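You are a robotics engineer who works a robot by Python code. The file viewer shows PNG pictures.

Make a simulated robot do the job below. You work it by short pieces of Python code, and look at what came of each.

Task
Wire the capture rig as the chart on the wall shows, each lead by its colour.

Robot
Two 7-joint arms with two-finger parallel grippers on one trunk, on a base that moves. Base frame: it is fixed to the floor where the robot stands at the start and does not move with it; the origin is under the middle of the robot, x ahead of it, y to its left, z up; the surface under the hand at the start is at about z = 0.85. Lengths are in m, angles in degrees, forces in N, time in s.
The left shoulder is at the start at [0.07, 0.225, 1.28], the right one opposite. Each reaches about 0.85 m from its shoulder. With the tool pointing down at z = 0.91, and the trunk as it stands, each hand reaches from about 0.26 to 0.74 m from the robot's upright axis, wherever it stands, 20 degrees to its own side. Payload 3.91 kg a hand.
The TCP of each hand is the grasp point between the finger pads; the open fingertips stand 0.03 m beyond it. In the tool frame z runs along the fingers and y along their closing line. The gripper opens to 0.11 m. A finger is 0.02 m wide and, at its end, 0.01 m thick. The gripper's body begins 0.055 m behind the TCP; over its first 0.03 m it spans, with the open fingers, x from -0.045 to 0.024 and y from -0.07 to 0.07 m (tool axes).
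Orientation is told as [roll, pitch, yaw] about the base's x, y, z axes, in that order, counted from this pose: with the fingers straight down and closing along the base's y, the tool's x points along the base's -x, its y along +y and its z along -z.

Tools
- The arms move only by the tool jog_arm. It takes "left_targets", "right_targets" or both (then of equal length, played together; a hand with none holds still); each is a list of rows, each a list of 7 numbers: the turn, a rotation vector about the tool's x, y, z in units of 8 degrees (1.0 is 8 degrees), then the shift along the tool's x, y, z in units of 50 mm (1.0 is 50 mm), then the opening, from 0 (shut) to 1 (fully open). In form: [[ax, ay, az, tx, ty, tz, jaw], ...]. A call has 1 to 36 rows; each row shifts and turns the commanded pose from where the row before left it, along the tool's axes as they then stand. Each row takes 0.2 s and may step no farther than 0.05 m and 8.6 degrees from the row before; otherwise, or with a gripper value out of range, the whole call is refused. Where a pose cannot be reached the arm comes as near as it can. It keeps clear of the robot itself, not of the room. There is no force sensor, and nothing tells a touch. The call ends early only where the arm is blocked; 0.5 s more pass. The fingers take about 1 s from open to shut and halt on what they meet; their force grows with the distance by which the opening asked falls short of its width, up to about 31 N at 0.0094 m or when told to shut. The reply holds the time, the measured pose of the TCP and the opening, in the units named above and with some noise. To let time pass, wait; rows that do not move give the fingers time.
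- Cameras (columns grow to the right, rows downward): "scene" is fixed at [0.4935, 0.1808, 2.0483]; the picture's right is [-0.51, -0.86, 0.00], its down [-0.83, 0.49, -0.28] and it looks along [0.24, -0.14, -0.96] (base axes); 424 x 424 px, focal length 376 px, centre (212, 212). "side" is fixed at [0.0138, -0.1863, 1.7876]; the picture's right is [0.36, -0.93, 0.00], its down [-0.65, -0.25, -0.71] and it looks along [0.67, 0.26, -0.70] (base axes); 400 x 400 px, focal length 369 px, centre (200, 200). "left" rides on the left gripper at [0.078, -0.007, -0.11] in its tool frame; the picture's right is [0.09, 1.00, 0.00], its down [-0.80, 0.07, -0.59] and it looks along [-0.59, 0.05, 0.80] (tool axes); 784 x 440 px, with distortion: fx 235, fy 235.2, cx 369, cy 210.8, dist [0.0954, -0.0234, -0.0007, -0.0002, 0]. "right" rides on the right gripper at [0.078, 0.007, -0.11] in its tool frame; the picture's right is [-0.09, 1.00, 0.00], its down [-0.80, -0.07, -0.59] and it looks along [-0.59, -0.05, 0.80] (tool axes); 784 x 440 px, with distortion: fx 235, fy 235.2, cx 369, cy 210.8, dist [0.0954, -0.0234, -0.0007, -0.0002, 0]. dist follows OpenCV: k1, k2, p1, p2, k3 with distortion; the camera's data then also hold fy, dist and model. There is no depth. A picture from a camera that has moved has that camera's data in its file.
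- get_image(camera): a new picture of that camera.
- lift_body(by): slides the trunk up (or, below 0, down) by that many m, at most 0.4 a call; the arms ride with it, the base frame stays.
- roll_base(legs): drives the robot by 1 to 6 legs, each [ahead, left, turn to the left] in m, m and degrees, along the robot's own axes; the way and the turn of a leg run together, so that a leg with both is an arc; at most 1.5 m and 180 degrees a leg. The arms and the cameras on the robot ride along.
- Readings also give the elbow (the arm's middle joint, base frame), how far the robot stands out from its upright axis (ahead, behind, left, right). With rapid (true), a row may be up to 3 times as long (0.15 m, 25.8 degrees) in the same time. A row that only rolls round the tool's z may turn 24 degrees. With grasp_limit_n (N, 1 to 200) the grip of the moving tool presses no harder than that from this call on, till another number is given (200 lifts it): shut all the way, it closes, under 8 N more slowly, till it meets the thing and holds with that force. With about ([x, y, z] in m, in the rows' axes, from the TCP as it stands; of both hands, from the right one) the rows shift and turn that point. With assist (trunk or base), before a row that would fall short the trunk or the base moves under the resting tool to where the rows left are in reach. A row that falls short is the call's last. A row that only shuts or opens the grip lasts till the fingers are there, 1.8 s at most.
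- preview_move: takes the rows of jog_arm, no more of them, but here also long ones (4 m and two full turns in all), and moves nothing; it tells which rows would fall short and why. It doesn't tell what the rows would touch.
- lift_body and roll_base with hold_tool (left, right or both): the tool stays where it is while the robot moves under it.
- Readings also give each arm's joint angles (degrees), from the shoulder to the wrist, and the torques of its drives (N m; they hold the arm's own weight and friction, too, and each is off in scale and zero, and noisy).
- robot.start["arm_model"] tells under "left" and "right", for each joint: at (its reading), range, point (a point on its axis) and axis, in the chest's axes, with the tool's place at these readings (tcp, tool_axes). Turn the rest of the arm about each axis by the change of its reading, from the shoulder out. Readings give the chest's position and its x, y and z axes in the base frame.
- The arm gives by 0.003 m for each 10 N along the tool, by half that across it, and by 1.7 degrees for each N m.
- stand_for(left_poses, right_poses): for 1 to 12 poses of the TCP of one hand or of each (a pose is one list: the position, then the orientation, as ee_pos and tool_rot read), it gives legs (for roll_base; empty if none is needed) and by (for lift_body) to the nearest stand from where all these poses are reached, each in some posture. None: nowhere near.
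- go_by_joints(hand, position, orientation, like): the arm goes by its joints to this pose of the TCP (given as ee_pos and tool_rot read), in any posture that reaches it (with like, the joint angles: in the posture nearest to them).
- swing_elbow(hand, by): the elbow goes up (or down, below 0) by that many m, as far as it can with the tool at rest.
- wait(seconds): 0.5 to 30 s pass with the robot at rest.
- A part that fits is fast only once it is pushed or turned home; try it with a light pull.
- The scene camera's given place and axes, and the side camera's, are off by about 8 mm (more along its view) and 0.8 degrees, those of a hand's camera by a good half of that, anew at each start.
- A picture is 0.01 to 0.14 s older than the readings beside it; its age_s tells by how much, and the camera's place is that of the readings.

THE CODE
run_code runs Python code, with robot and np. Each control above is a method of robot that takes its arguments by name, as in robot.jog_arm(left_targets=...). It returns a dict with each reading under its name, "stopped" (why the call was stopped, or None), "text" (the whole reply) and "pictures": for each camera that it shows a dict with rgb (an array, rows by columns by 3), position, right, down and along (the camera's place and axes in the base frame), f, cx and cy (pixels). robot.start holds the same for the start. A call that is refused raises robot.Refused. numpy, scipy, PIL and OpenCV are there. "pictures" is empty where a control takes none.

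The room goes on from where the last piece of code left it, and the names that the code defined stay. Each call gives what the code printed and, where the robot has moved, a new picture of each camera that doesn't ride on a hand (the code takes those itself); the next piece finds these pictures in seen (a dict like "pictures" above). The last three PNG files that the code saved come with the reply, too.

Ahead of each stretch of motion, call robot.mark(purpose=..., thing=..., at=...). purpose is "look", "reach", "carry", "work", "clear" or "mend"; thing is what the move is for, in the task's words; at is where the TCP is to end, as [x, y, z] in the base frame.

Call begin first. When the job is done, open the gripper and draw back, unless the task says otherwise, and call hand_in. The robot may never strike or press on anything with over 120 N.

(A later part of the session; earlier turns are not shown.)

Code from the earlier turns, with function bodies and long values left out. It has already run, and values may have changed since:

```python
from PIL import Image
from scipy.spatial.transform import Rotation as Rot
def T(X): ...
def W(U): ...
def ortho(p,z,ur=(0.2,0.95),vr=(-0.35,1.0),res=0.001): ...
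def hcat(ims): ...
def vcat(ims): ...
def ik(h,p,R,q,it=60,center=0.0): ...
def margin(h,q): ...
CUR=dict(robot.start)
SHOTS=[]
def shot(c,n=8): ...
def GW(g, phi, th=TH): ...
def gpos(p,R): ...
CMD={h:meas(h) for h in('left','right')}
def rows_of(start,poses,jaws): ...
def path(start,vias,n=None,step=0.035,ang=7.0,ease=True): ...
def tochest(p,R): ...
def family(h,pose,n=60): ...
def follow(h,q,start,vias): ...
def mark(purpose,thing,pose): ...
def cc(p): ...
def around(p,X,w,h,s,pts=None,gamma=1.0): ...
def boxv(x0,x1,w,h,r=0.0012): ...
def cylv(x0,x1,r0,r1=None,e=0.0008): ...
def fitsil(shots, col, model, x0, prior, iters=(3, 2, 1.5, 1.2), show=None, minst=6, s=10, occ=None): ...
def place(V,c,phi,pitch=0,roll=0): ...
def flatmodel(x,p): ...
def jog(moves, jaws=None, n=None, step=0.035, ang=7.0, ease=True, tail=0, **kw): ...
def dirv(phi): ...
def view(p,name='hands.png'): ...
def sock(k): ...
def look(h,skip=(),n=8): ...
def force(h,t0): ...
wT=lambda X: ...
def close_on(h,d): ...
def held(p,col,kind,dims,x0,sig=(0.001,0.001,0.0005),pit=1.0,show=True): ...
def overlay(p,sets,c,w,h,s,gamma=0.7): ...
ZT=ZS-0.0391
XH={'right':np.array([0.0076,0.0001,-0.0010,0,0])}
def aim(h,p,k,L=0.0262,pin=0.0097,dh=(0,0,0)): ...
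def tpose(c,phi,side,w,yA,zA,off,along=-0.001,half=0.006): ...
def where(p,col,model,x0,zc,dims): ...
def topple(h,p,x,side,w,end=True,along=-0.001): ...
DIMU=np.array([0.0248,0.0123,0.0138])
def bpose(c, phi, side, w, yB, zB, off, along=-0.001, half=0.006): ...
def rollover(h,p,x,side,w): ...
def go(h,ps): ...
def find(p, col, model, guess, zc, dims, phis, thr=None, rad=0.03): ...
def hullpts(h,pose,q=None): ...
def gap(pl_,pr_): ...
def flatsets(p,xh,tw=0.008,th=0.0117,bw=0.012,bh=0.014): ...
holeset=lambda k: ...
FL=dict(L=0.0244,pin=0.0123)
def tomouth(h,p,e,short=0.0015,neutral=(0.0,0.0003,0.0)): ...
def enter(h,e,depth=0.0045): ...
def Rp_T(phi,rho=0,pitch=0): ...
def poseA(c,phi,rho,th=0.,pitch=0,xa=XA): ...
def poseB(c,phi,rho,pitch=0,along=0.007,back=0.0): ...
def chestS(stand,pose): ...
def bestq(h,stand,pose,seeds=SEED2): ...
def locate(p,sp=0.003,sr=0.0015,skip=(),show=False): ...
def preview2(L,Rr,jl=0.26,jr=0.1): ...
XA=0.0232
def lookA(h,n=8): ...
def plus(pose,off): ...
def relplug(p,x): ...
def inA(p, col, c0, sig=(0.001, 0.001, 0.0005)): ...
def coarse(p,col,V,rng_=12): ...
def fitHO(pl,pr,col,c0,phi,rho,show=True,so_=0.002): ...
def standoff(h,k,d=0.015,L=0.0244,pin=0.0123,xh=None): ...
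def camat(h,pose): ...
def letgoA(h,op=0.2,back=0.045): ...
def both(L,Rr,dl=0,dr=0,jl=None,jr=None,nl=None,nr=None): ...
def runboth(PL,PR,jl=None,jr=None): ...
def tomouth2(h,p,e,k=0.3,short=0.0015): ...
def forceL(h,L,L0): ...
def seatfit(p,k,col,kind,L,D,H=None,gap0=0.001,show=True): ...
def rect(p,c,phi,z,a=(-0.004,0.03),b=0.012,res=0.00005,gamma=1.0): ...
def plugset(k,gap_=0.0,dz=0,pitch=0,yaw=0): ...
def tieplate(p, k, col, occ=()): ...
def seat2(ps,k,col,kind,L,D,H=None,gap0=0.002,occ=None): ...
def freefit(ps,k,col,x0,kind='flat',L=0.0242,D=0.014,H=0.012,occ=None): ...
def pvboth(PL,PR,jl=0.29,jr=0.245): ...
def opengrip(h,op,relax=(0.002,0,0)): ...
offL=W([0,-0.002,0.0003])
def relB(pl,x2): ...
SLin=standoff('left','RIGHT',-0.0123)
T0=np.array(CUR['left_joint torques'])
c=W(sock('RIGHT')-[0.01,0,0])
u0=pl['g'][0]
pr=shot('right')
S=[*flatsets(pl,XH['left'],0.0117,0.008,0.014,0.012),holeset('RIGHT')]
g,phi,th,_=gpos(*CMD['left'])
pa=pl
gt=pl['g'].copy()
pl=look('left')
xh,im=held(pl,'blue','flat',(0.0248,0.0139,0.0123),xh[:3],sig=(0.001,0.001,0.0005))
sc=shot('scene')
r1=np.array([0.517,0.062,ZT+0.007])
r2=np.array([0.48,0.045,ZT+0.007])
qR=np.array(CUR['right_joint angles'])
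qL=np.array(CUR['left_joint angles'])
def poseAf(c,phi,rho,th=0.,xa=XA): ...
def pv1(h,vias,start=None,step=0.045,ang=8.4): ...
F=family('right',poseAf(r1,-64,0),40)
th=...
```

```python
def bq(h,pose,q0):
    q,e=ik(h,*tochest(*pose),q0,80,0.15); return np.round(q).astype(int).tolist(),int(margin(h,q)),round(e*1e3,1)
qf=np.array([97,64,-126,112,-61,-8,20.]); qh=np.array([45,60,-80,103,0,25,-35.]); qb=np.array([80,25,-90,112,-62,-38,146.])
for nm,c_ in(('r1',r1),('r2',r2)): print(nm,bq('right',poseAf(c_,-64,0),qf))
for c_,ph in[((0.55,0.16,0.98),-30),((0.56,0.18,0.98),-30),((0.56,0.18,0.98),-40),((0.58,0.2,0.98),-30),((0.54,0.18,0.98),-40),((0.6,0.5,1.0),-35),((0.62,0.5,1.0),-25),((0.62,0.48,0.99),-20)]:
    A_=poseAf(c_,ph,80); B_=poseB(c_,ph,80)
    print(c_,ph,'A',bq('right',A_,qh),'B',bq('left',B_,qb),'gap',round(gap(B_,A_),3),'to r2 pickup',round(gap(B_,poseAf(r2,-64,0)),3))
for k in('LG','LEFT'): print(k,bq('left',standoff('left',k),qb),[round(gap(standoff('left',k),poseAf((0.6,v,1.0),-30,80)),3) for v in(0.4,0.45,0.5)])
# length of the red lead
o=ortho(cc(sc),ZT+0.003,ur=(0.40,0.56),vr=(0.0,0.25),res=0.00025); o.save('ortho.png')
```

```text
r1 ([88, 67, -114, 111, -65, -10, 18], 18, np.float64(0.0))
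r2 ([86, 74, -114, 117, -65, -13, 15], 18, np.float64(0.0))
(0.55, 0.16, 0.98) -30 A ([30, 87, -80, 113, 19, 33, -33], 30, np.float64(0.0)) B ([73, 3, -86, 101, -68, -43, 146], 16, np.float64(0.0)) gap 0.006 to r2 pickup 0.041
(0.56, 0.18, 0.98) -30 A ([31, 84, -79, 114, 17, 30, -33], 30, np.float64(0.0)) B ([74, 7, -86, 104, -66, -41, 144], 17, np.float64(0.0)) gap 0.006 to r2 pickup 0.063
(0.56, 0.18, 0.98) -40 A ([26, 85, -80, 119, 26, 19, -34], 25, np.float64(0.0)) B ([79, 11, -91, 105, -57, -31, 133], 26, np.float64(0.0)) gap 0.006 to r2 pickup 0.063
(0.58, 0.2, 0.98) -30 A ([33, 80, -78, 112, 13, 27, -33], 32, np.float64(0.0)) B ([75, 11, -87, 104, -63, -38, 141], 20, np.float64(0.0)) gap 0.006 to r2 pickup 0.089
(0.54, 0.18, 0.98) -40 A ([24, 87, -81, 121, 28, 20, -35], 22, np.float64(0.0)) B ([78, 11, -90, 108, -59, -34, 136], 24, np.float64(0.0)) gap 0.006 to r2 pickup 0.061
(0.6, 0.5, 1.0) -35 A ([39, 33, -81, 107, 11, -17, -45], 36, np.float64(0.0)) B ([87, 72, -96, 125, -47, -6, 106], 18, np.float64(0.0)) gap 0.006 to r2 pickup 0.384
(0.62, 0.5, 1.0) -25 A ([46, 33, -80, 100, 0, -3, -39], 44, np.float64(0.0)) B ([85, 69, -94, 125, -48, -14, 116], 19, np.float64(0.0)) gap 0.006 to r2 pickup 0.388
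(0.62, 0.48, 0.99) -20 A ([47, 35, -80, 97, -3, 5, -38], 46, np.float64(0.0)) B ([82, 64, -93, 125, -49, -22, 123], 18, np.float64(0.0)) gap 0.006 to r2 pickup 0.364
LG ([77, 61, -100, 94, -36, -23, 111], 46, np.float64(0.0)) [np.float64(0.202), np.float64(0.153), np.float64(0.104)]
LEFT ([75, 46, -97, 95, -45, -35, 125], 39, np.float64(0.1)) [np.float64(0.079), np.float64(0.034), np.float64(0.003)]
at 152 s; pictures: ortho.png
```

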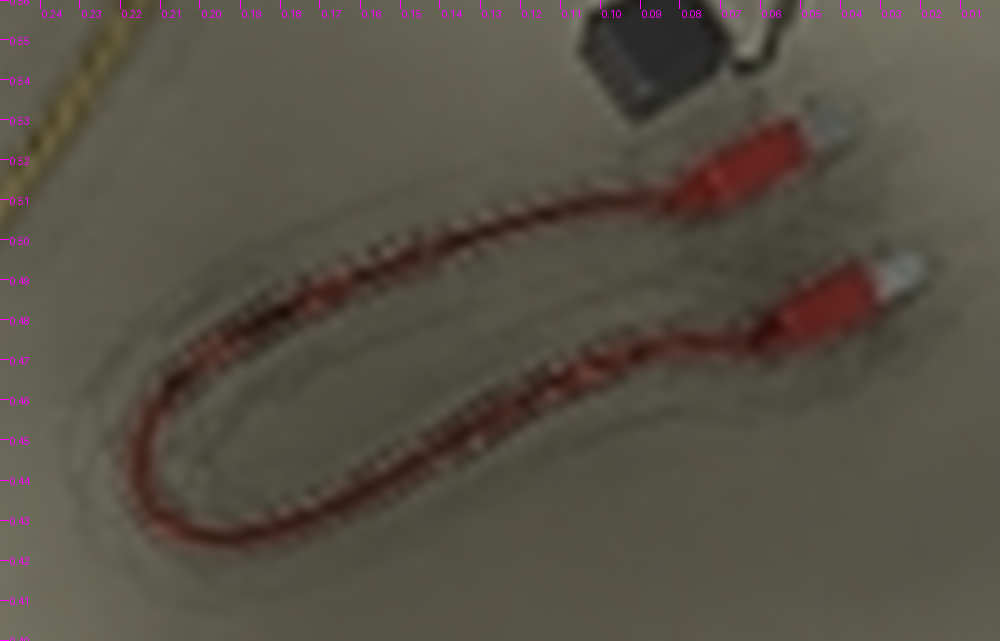

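```python
def poseAs(c,phi,rho,spin,xa=XA):
    p,R=poseA(c,phi,rho,xa=xa); return p,R@Rot.from_euler('z',-spin,degrees=True).as_matrix()
COL='red'; r1=np.array([0.5195,0.0615,ZT+0.007])
PRE=poseAs(r1+[0,0,0.035],-64,0,180)
Rv=[poseAs((0.61,0.20,1.0),-30,60,45),poseAs((0.58,0.15,0.985),-42,38,92),poseAs((0.545,0.10,0.95),-54,16,140),PRE]
WL=GW(np.array([0.59,0.33,1.02]),-33,35)
p_,R_=CMD['left']; Lv=[(p_-R_[:,2]*0.03+W([-0.004,0,0]),R_),GW(np.array([0.67,0.36,0.975]),-12),WL]
PL,PR=both(Lv,Rv,dl=5,nl=12)
print(len(PR),[round(float(gap(a,b)),3) for a,b in zip(PL,PR)]); print([round(float(T(hullpts('right',b))[:,2].min()),3) for b in PR]); print([round(float(T(hullpts('right',b))[:,0].max()),3) for b in PR]); print(pvboth(PL,PR))
print(follow('right',qR,CMD['right'],Rv))
```

```text
27 [0.069, 0.073, 0.078, 0.083, 0.088, 0.09, 0.092, 0.099, 0.105, 0.111, 0.119, 0.131, 0.136, 0.132, 0.131, 0.135, 0.143, 0.155, 0.166, 0.174, 0.178, 0.181, 0.183, 0.183, 0.184, 0.186, 0.184]
[0.951, 0.955, 0.959, 0.964, 0.969, 0.972, 0.973, 0.973, 0.974, 0.974, 0.975, 0.975, 0.975, 0.976, 0.973, 0.969, 0.963, 0.958, 0.951, 0.945, 0.938, 0.932, 0.923, 0.913, 0.902, 0.892, 0.888]
[0.668, 0.666, 0.667, 0.667, 0.666, 0.664, 0.662, 0.659, 0.658, 0.656, 0.653, 0.649, 0.645, 0.64, 0.635, 0.633, 0.63, 0.625, 0.62, 0.614, 0.607, 0.604, 0.604, 0.603, 0.602, 0.6, 0.599]
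every row is in reach
([27, 18, 15, 7], [array([ 59.4135,  80.4804, -83.6439, 116.7642, -17.0172,  13.1878, 108.745 ]), array([ 68.0677,  84.3047, -81.8104, 125.3486, -42.2773,  -3.5704,  76.7686]), array([ 73.8604,  77.5024, -83.4094, 123.247 , -68.2265, -10.5826,  47.7957]), array([ 76.4175,  69.7104, -93.9694, 113.0429, -76.365 , -10.9198,  17.4617])])
at 152 s; pictures: scene, side
```

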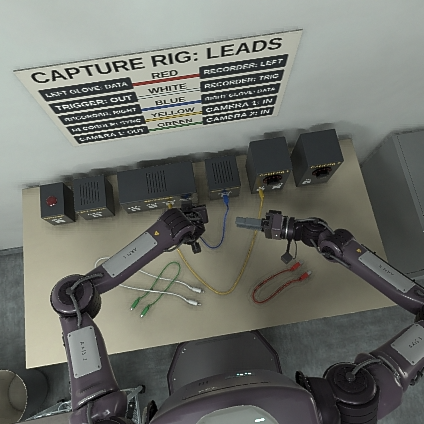

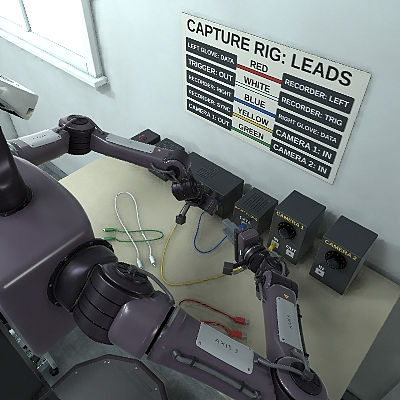

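```python
mark('clear','blue plug in RECORDER: RIGHT',WL)
p_,R_=opengrip('left',0.29,(0.002,0,0))
Lv=[(p_-R_[:,2]*0.03+W([-0.006,0,0]),R_),GW(np.array([0.67,0.36,0.975]),-12),WL]
PL,PR=both(Lv,Rv,dl=0,nl=14)
mark('reach','red plug',poseAs(r1,-64,0,180))
runboth(PL,PR,0.29,0.245)
pr=lookA('right'); xr1,im=find(pr,'red',flatmodel,r1[:2],ZT+0.007,DIMU,range(-85,-40,7),rad=0.012)
xr2,im2=find(pr,'red',flatmodel,(0.484,0.044),ZT+0.007,DIMU,range(-85,-40,7),rad=0.012)
print(np.round(CUR['left_joint angles']))
hcat([im,im2]).save('fit.png'); view(pr)
```

```text
#131 right tcp [528.9  41.8 918.5] cmd-true [ 0.7 -1.1 -0.9] rot err [0.21 0.06 0.3 ] w 0.0268 [] [ 69.  70. -84. 114. -80. -12.  17.]
  plug [512.   70.3 856.8] phi -63.4 dims [24.8 12.9 13.8] cost 7.4 | from grasp point: along 38.5 left 2.5 z -34.6
  plug [478.8  47.1 856.8] phi -64.6 dims [24.8 13.2 13.8] cost 5.8 | from grasp point: along 32.4 left 42.5 z -34.6
[ 86.  31. -87. 121. -71. -31. 139.]
at 159 s; pictures: scene, side, fit.png, hands.png
```

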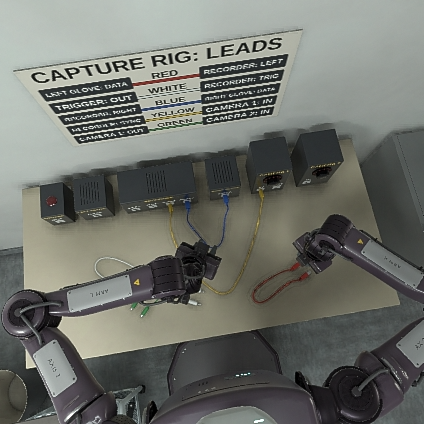

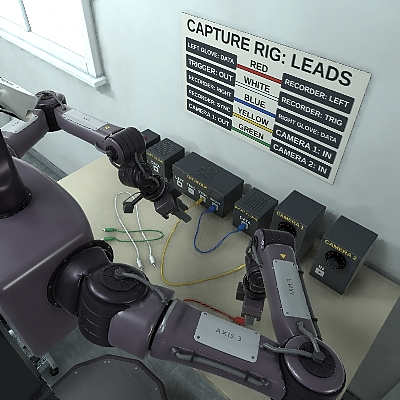

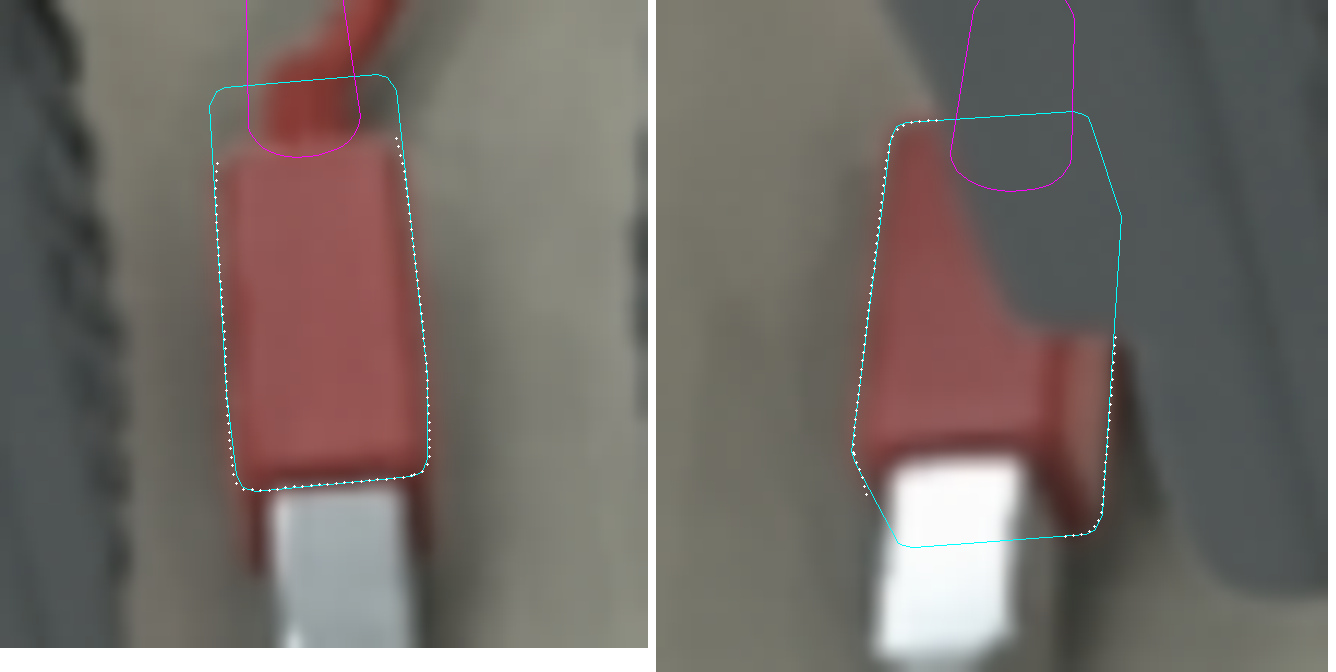

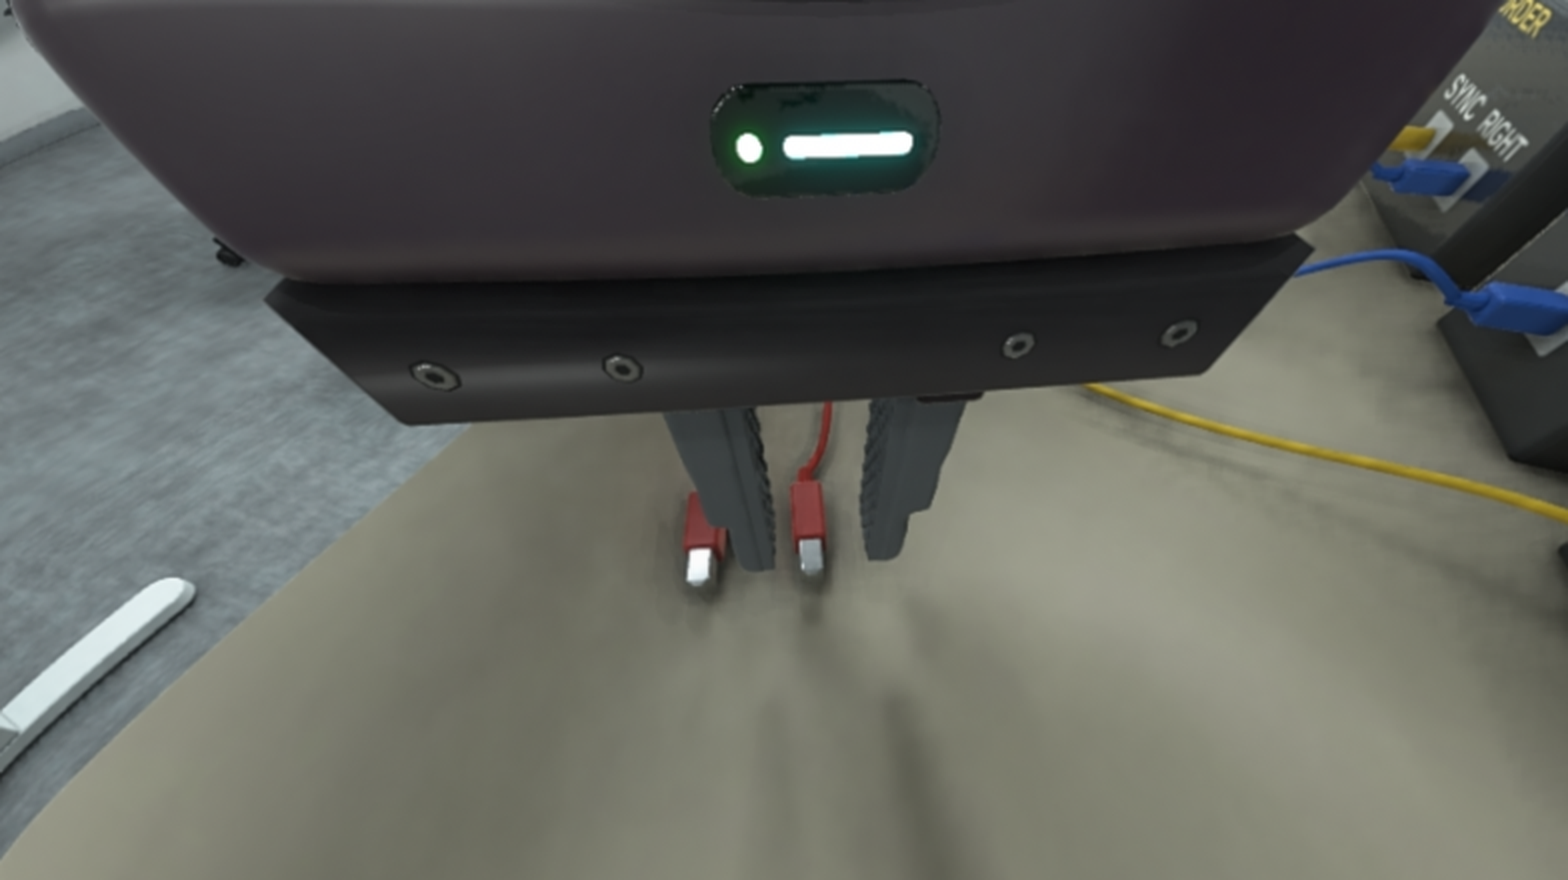

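```python
def flatmodelT(x,p):
    c=x[:3]; return place(boxv(-x[4]/2,x[4]/2,x[5],x[6]),c,x[3]),[place(cylv(-x[4]/2-0.013,-x[4]/2,0.0035,0.004),c,x[3]),place(boxv(x[4]/2,x[4]/2+0.0123,0.008,0.0117,0.0003),c,x[3])]
x0=xr1.copy(); x0[:3]+=0.007*dirv(-64)
xr1,im=where(pr,'red',flatmodelT,x0,ZT+0.007,DIMU); print(np.round(relplug(pr,xr1)*1e3,1))
hcat([im,overlay(pr,[],W(sock('RIGHT')-[0.008,0,0]),25,25,12,0.7)]).save('fit.png')
# compare with the earlier two-view estimate from the scene picture
xs,ims_=find(sc,'red',flatmodelT,r1[:2],ZT+0.007,DIMU,[-64],rad=0.008) if False else (None,None)
```

```text
plug [515.2  62.9 856.8] phi -63.7 dims [24.8 12.8 13.8] cost 8.4 | from grasp point: along 30.5 left 2.8 z -34.6
[-25.    2.7  61.7]
at 159 s; pictures: fit.png
```

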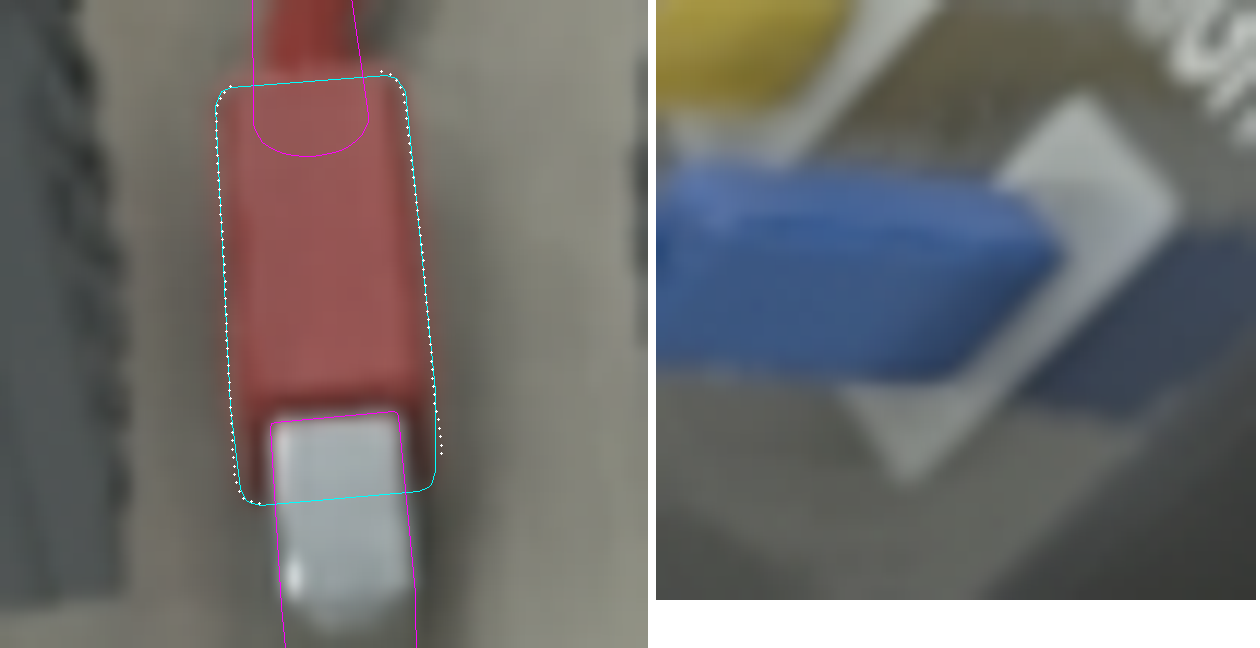

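```python
def flatmodel(x,p): return flatmodelT(x,p)
GR=plus(poseAs(xr1[:3]+[0,0,0.0008],xr1[3],0,180,xa=0.025),pr['off']*0.6)
mark('reach','red plug',GR)
jog({'right':[plus(GR,W([0,0,0.015])),GR]},n=5)
pr=lookA('right'); xr,im=where(pr,'red',flatmodelT,xr1,ZT+0.007,DIMU); print(np.round(relplug(pr,xr)*1e3,1))
hcat([im,overlay(pr,[],W(xr[:3]+0.012*dirv(xr[3])),55,45,7,0.9)]).save('hands.png')
```

```text
#132 right tcp [528.7  41.3 882.2] cmd-true [-2.  -1.4  0.6] rot err [ 0.15  0.06 -0.05] w 0.0268 [] [ 65.  69. -86. 110. -74. -15.  14.]
  plug [516.6  61.8 856.8] phi -63.3 dims [25.  12.7 13.8] cost 8.7 | from grasp point: along 29.2 left 1.7 z 1.7
[-23.7   1.7  25.4]
at 161 s; pictures: scene, side, hands.png
```

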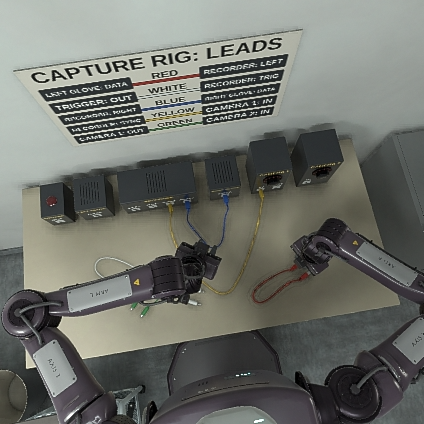

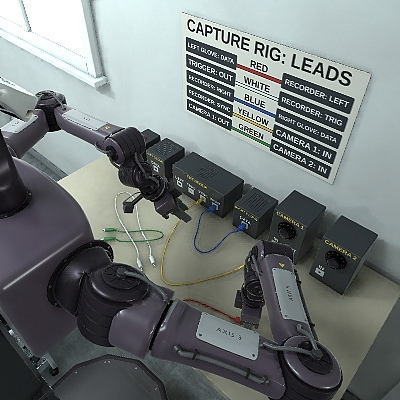

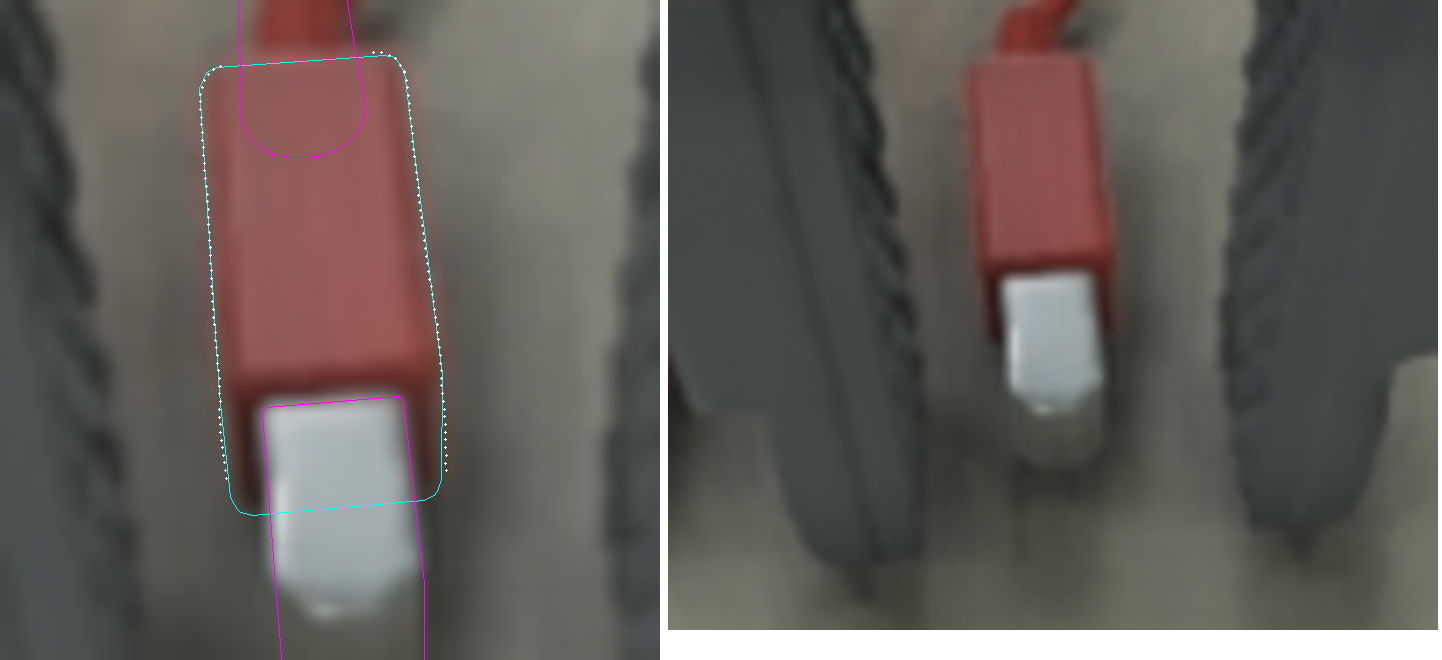

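```python
R_=CMD['right'][1]
close_on('right',T(R_@np.array([0.0015,0.0013,0])))
pr=lookA('right'); print(pr['w'])
xa=np.array([-0.025,0.0,0.0245])
overlay(pr,[],W(xr[:3]+0.012*dirv(xr[3])),55,45,7,0.9).save('hands.png')
HC=np.array([0.57,0.19,0.98]); HPHI=-35; HRHO=80
PAh=poseAs(HC,HPHI,HRHO,180,xa=0.025); cpred=T(PAh[0]+PAh[1]@xa); print(np.round(cpred*1e3,1))
PBh=plus(poseB(cpred,HPHI,HRHO,along=0.0077,back=0.004),offL)
Rv=[poseAs(xr[:3]+[0.003,0.008,0.04],-62,4,180,xa=0.025),poseAs((0.545,0.135,0.955),-48,40,180,xa=0.025),PAh]
Lv=[plus(poseB(cpred+[0.01,0.03,0],HPHI,HRHO+3,back=0.055),offL),plus(poseB(cpred,HPHI,HRHO,along=0.0077,back=0.03),offL),PBh]
PL,PR=both(Lv,Rv,dl=10,nl=10,nr=15)
print([round(float(gap(a,b)),3) for a,b in zip(PL,PR)]); print(pvboth(PL,PR,0.29,0))
```

```text
#133 right tcp [527.2  38.9 882. ] cmd-true [-1.  -1.   0.8] rot err [ 0.13  0.13 -0.19] w 0.0069 [] [ 65.  69. -86. 110. -74. -15.  14.]
0.0069
[569.3 189.  980.2]
[0.187, 0.182, 0.172, 0.165, 0.161, 0.154, 0.148, 0.143, 0.142, 0.141, 0.126, 0.105, 0.084, 0.069, 0.058, 0.049, 0.034, 0.023, 0.014, 0.01]
every row is in reach
at 162 s; pictures: scene, side, hands.png
```

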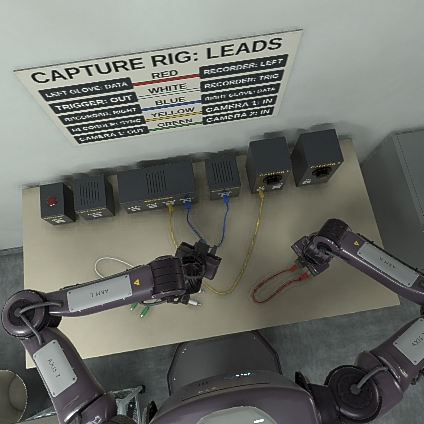

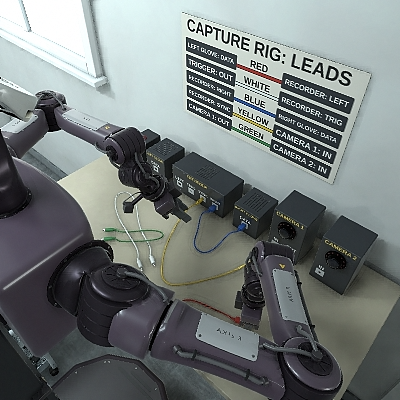

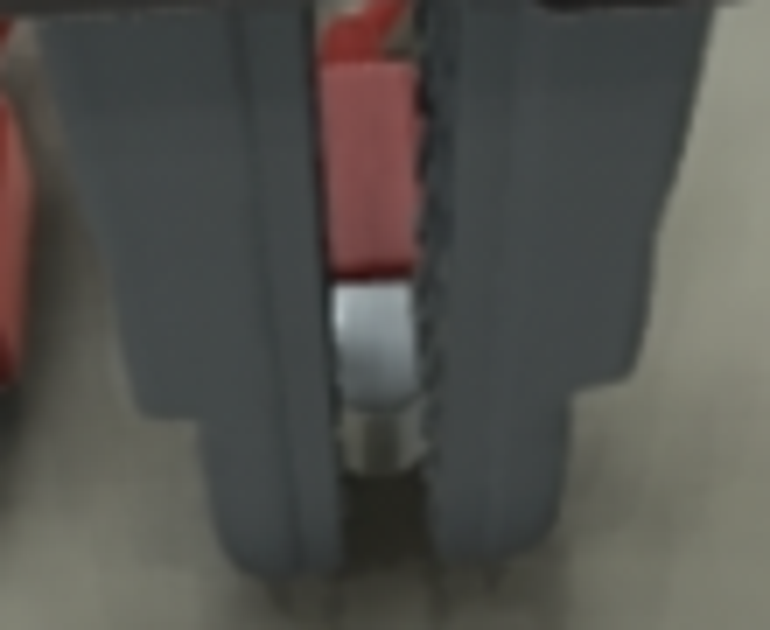

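```python
mark('carry','red plug: turn it flat for the socket',PAh)
runboth(PL,PR,0.29,0.0)
pl=lookA('left'); pr=shot('right')
def fitHO1(pl,col,c0,phi,rho,bleed=0.0002,sig=0.002):
    V=W(boxv(-0.0124,0.0124,0.0123,0.0139)@Rp_T(phi,rho).T+c0); dl=coarse(pl,col,V)
    def m(x,p):
        Rq=Rp_T(x[3],x[5],x[4]); c=x[:3]; b=x[6]
        return W(boxv(-0.0122-b,0.0122+b,0.0119+2*b,0.0135+2*b)@Rq.T+c),[W(cylv(-0.0254,-0.0124,0.0035,0.0042)@Rq.T+c)]
    x0=np.r_[c0+dl,phi,0.001,rho,bleed]
    x,so,im=fitsil([pl],col,m,x0,lambda x:[*((x[:3]-c0-dl)/sig),(x[3]-phi)/1.5,(x[5]-rho)/1.0,x[4]/1.0,(x[6]-bleed)/0.00015],show=True,iters=(2.5,2,1.5,1.2))
    print(' plug',np.round(x[:3]*1e3,1),'phi %.1f pitch %.1f rho %.1f bleed %.2f'%(*x[3:6],x[6]*1e3),'shift',np.round(dl*1e3,1),round(so.cost,1),len(so.fun)); return x,im
x2,im=fitHO1(pl,'red',cpred,HPHI,HRHO); r,Rp,a=relB(pl,x2)
print('check on blue:'); xb_,_=fitHO1(SHOTS[117],'blue',np.array([0.6169,0.3389,0.9803]),-18.5,80); relB(SHOTS[117],xb_)
vcat([hcat([im,around(pl,x2[:3],70,60,5,None,0.8)]),Image.fromarray(pr['rgb'][::-1,::-1]).resize((1176,660),Image.LANCZOS)]).save('hands.png')
```

```text
#134 left tcp [ 556.9  206.8 1007.9] cmd-true [-2.  -3.7  0.7] rot err [ 0.06 -0.04  0.03] w 0.0319 ['C1OUT'] [ 79.  12. -90. 106. -60. -34. 140.]
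 plug [570.7 190.6 981.1] phi -35.2 pitch -1.0 rho 79.2 bleed 0.22 shift [1.4 1.7 0.1] 4.2 124
plug from left grasp point [ 9.59 -0.7  -2.02] yaw -0.1 pitch -1.0 roll -0.8 0.0319 0.0069
check on blue:
 plug [616.8 341.4 981.1] phi -18.0 pitch -0.2 rho 78.5 bleed 0.35 shift [0.8 2.  0.2] 5.9 124
plug from left grasp point [ 9.68  0.7  -1.26] yaw 0.4 pitch -0.2 roll -1.7 0.0319 0.0069
at 166 s; pictures: scene, side, hands.png
```

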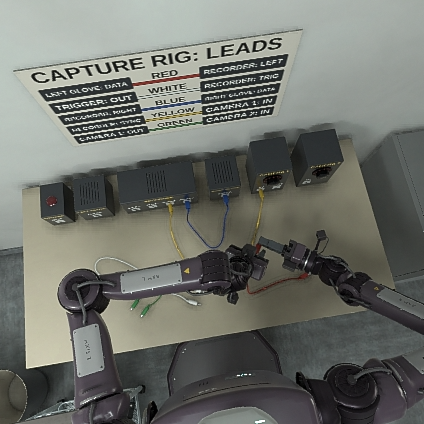

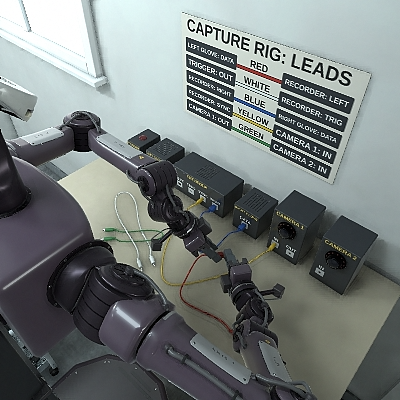

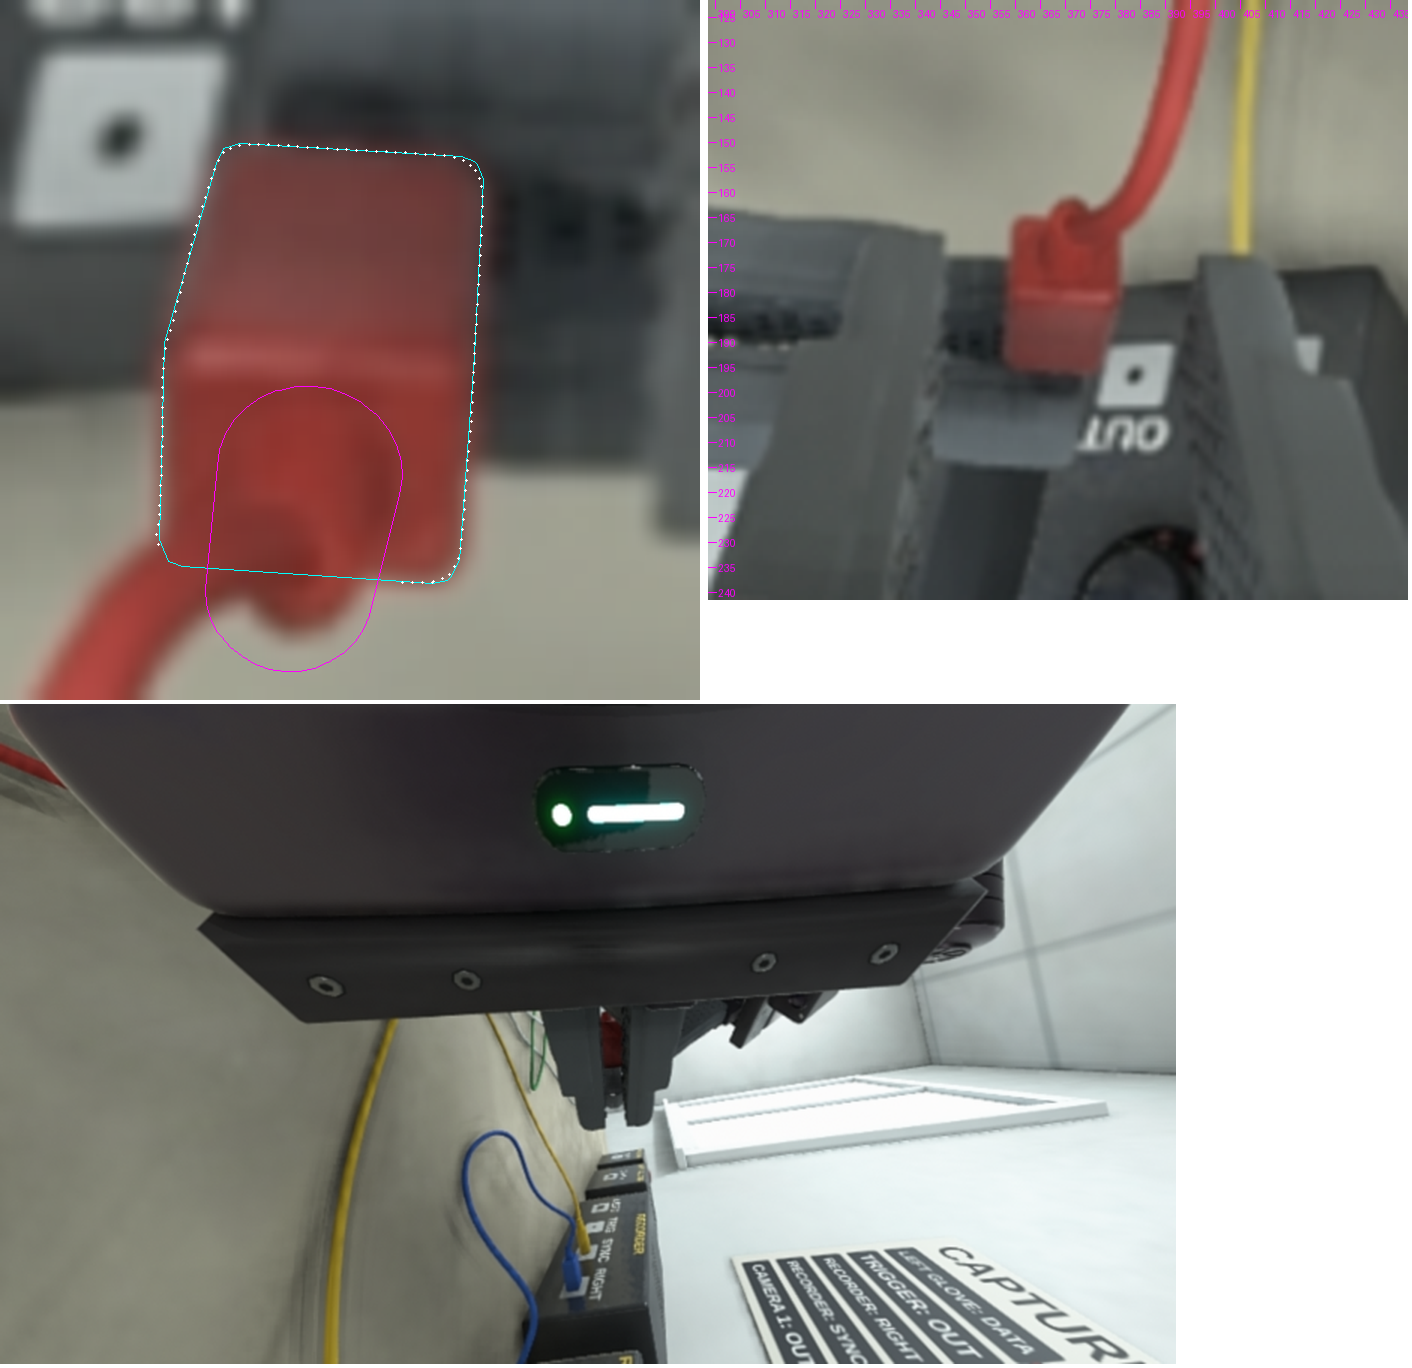

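```python
mark('reach','red plug (hand-over)',CMD['left'])
close_on('left',T(Rp@np.array([0.0006,-0.0009,-0.0011])))
pl=lookA('left'); print(CUR['left_grip_width'])
x2,im=fitHO1(pl,'red',x2[:3],x2[3],x2[5]); r,Rp,a=relB(pl,x2)
xh,im2=held(pl,'red','flat',(0.0248,0.0139,0.0123),np.array([0.008,0.0002,-0.0005]),sig=(0.0008,0.001,0.0005))
hcat([im,im2]).save('hands.png')
sc=shot('scene'); sd=shot('side')
hcat([ortho(cc(sc),ZT+0.007,ur=(0.36,0.64),vr=(-0.06,0.3),res=0.0005),ortho(cc(sd),ZT+0.007,ur=(0.36,0.64),vr=(-0.06,0.3),res=0.0005)]).save('ortho.png')
```

```text
#136 left tcp [ 555.2  204.5 1006. ] cmd-true [-0.4 -2.6  1.7] rot err [ 0.01 -0.03  0.07] w 0.0139 [] [ 79.  11. -90. 106. -60. -34. 139.]
0.0139
 plug [568.8 189.7 980.8] phi -34.4 pitch -0.2 rho 79.2 bleed 0.21 shift [-1.3 -1.1 -0.9] 8.4 124
plug from left grasp point [ 8.6   0.15 -0.33] yaw 0.5 pitch -0.1 roll -0.8 0.0139 0.0069
 held [ 8.75  0.25 -0.37  0.23 -0.03 13.76] 3.51 55
at 167 s; pictures: scene, side, hands.png, ortho.png
```

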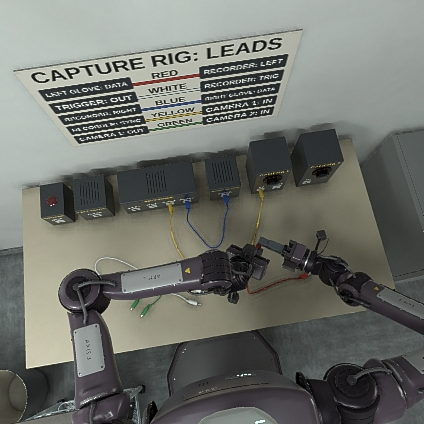

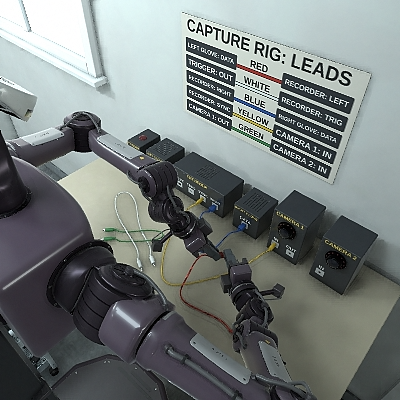

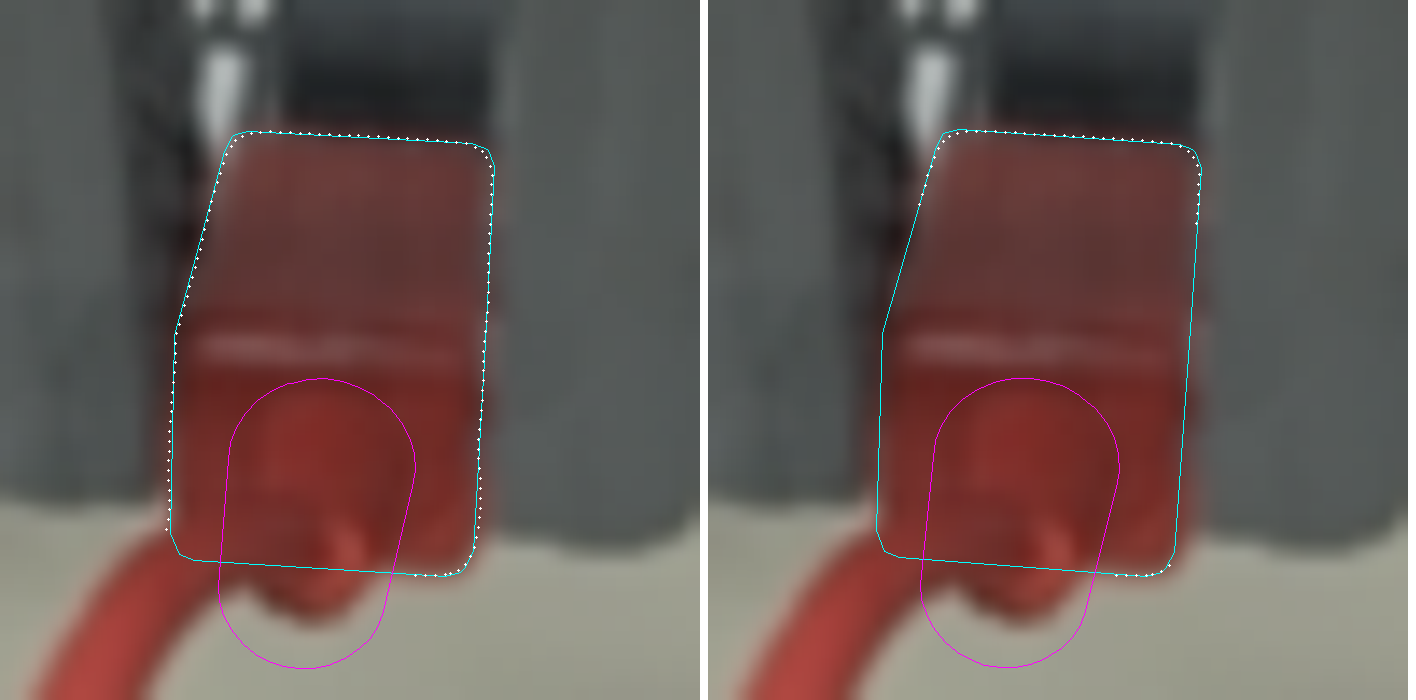

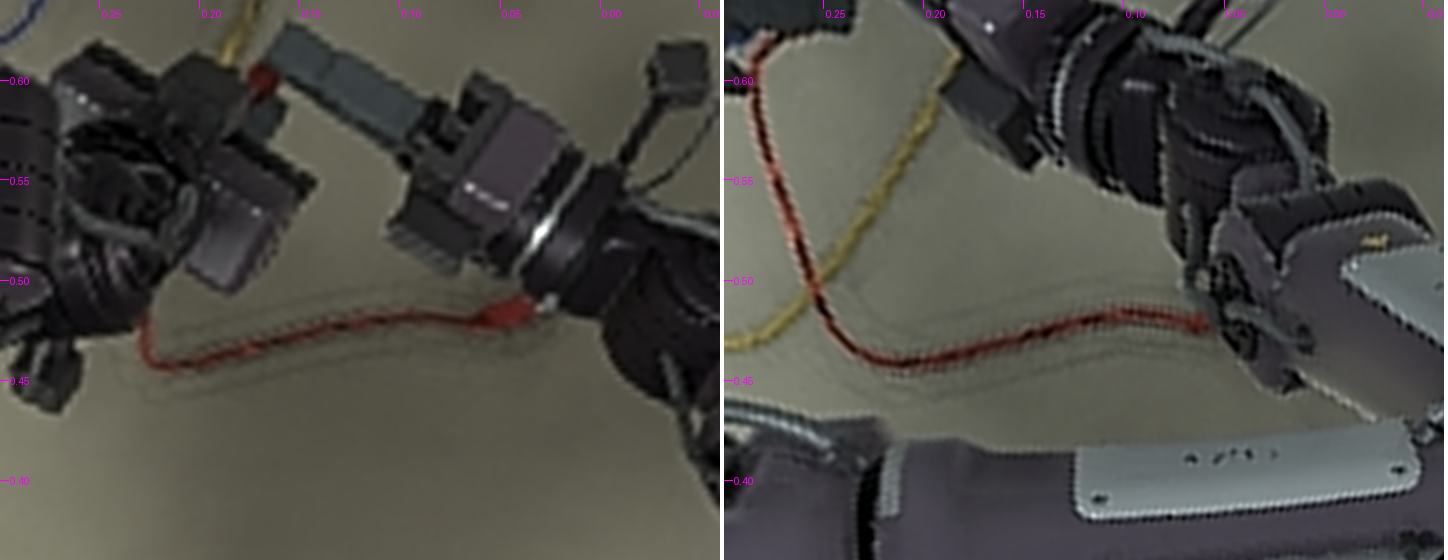

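```python
XH['left']=np.array([0.0085,0.0002,-0.0003,0.2,0.2])
r2=np.array([0.481,0.046,ZT+0.007])
p_,R_=CMD['right']; P1=(p_-R_[:,2]*0.045,R_)
PRE=poseAs(r2+[0,0,0.035],-74,0,180,xa=0.025)
Rv=[P1,poseAs((0.515,0.10,0.965),-52,42,180,xa=0.025),PRE]
PR=path(CMD['right'],Rv); print(len(PR),[round(float(gap(CMD['left'],b)),3) for b in PR]); print(pv1('right',Rv+[poseAs(r2,-74,0,180,xa=0.025)]))
letgoA('right')
mark('reach','second red plug',poseAs(r2,-74,0,180,xa=0.025))
jog({'right':Rv},{'right':lambda i,n:0.2 if i<3 else 0.245})
pr=lookA('right')
xr,im=where(pr,'red',flatmodelT,np.r_[r2,-74,DIMU],ZT+0.007,DIMU); print(np.round(relplug(pr,xr)*1e3,1))
hcat([im,overlay(pr,[],W(xr[:3]+0.012*dirv(xr[3])),55,45,7,0.9)]).save('hands.png')
```

```text
16 [0.009, 0.01, 0.021, 0.03, 0.035, 0.041, 0.048, 0.056, 0.056, 0.06, 0.066, 0.069, 0.071, 0.075, 0.078, 0.08]
(13, 'every row is in reach')
#139 right tcp [486.   24.2 917.4] cmd-true [ 1.9 -2.2  0.1] rot err [-0.34 -0.03 -0.08] w 0.0267 [] [ 56.  79. -74. 121. -78. -15.  26.]
  plug [480.   44.9 856.8] phi -75.3 dims [24.8 13.  13.8] cost 9.1 | from grasp point: along 27.1 left 0.2 z -33.6
[-21.6   0.4  60.6]
at 172 s; pictures: scene, side, hands.png
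```

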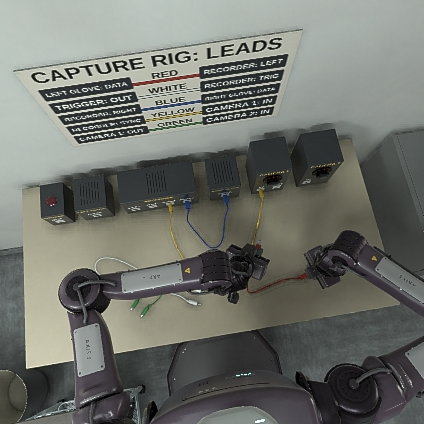

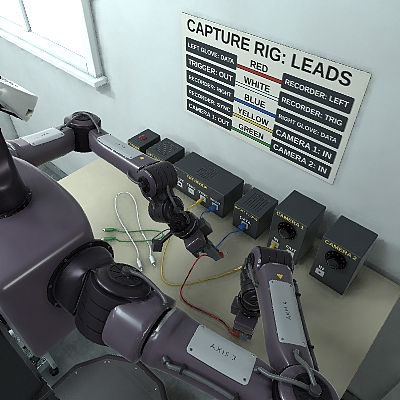

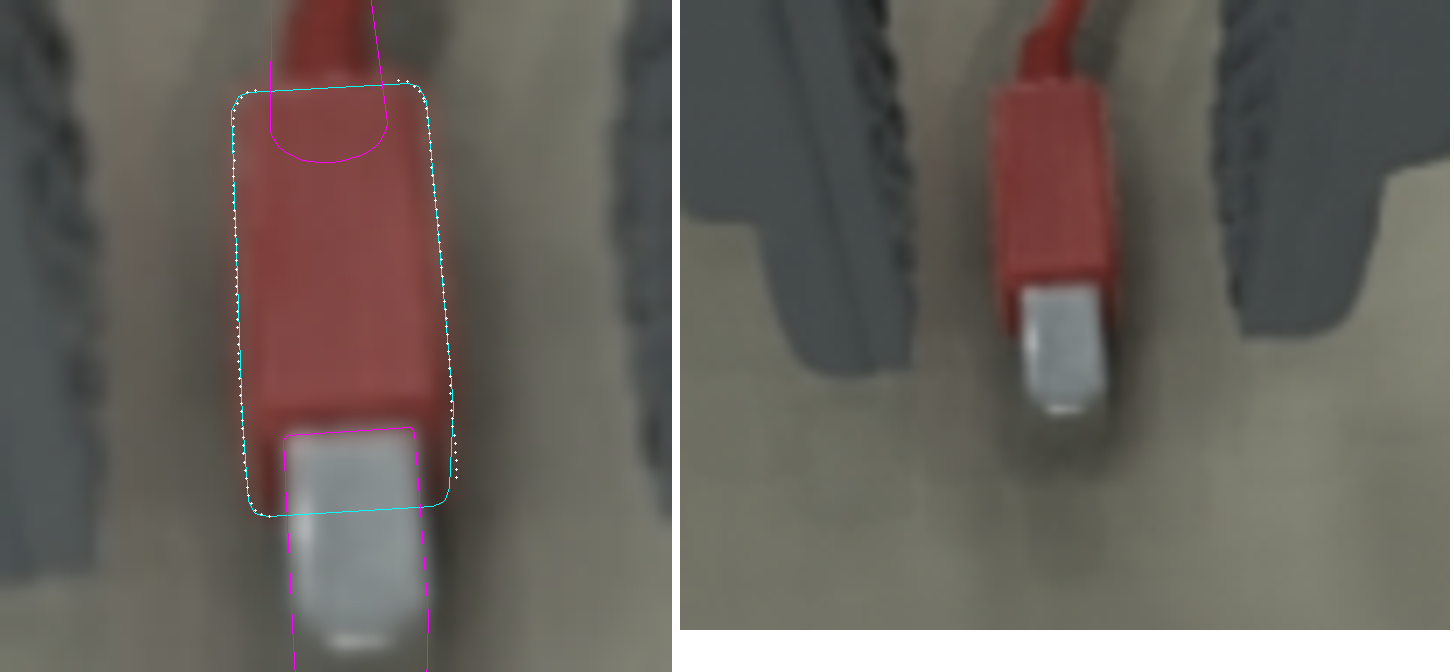

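```python
GR=plus(poseAs(xr[:3]+[0,0,0.0008],xr[3],0,180,xa=0.0258),pr['off']*0.5)
jog({'right':[plus(GR,W([0,0,0.015])),GR]},n=5)
pr=lookA('right'); xr,im=where(pr,'red',flatmodelT,xr,ZT+0.007,DIMU); rel=relplug(pr,xr); print(np.round(rel*1e3,1))
d=np.array([rel[0]+0.0252,rel[1]-0.0003,(rel[2]-0.0254)*0.7]); print(np.round(d*1e3,1))
assert np.abs(d).max()<0.004
close_on('right',T(CMD['right'][1]@d))
pr2=lookA('right')
hcat([im,overlay(pr2,[],W(xr[:3]+0.012*dirv(xr[3])),55,45,7,0.9)]).save('hands.png')
# plan the carry of both plugs
SL=standoff('left','LG'); SLin=standoff('left','LG',-0.0123); g0=gpos(*SL)[0]
pA=lambda c,phi,rho:poseAs(c,phi,rho,180,xa=0.025)
HC2=np.array([0.60,0.46,1.0]); HP2=-28
Rv=[pA(xr[:3]+[0.002,0.008,0.045],-72,4),pA((0.50,0.12,0.985),-55,35),pA((0.535,0.26,1.03),-40,66),pA((0.575,0.39,1.02),-30,80),pA(HC2,HP2,80)]
Lv=[GW(np.array([0.565,0.225,1.0]),-33),GW(np.array([0.565,0.32,1.035]),-28),GW(np.array([0.59,0.47,1.035]),-18),GW(np.array([0.645,0.61,0.985]),-7),GW(g0+[-0.04,-0.008,0.025],-1),GW(g0+[-0.012,0,0.002],0),SL]
PL,PR=both(Lv,Rv,dl=2,nl=24,nr=22)
bootL=lambda P:gpos(*P)[0]-0.017*dirv(gpos(*P)[1]); bootR=lambda P:T(P[0]+P[1]@np.array([-0.05,0,0.0245]))
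print([round(float(gap(a,b)),3) for a,b in zip(PL,PR)]); print([round(float(np.linalg.norm(bootL(a)-bootR(b))),3) for a,b in zip(PL,PR)]); print(pvboth(PL,PR,0,0))
```

```text
#140 right tcp [488.2  20.2 883.9] cmd-true [-0.6 -1.3 -0.5] rot err [-0.08  0.12  0.06] w 0.0267 [] [ 52.  77. -76. 117. -73. -17.  23.]
  plug [481.   44.3 856.8] phi -74.9 dims [24.8 12.8 13.7] cost 12.3 | from grasp point: along 30.6 left 0.8 z -0.0
[-25.1   0.8  27.1]
[0.1 0.5 1.2]
#141 right tcp [487.6  20.3 881.8] cmd-true [-0.5 -1.7  0.4] rot err [0.   0.22 0.13] w 0.0067 [] [ 52.  77. -76. 117. -73. -17.  23.]
[0.082, 0.077, 0.074, 0.072, 0.08, 0.096, 0.114, 0.129, 0.141, 0.152, 0.162, 0.171, 0.168, 0.165, 0.162, 0.157, 0.152, 0.145, 0.136, 0.125, 0.117, 0.119, 0.129, 0.136, 0.141, 0.143]
[0.188, 0.171, 0.162, 0.161, 0.167, 0.176, 0.187, 0.198, 0.204, 0.207, 0.208, 0.209, 0.208, 0.208, 0.207, 0.206, 0.204, 0.201, 0.197, 0.189, 0.187, 0.197, 0.218, 0.24, 0.255, 0.261]
every row is in reach
at 174 s; pictures: scene, side, hands.png
```

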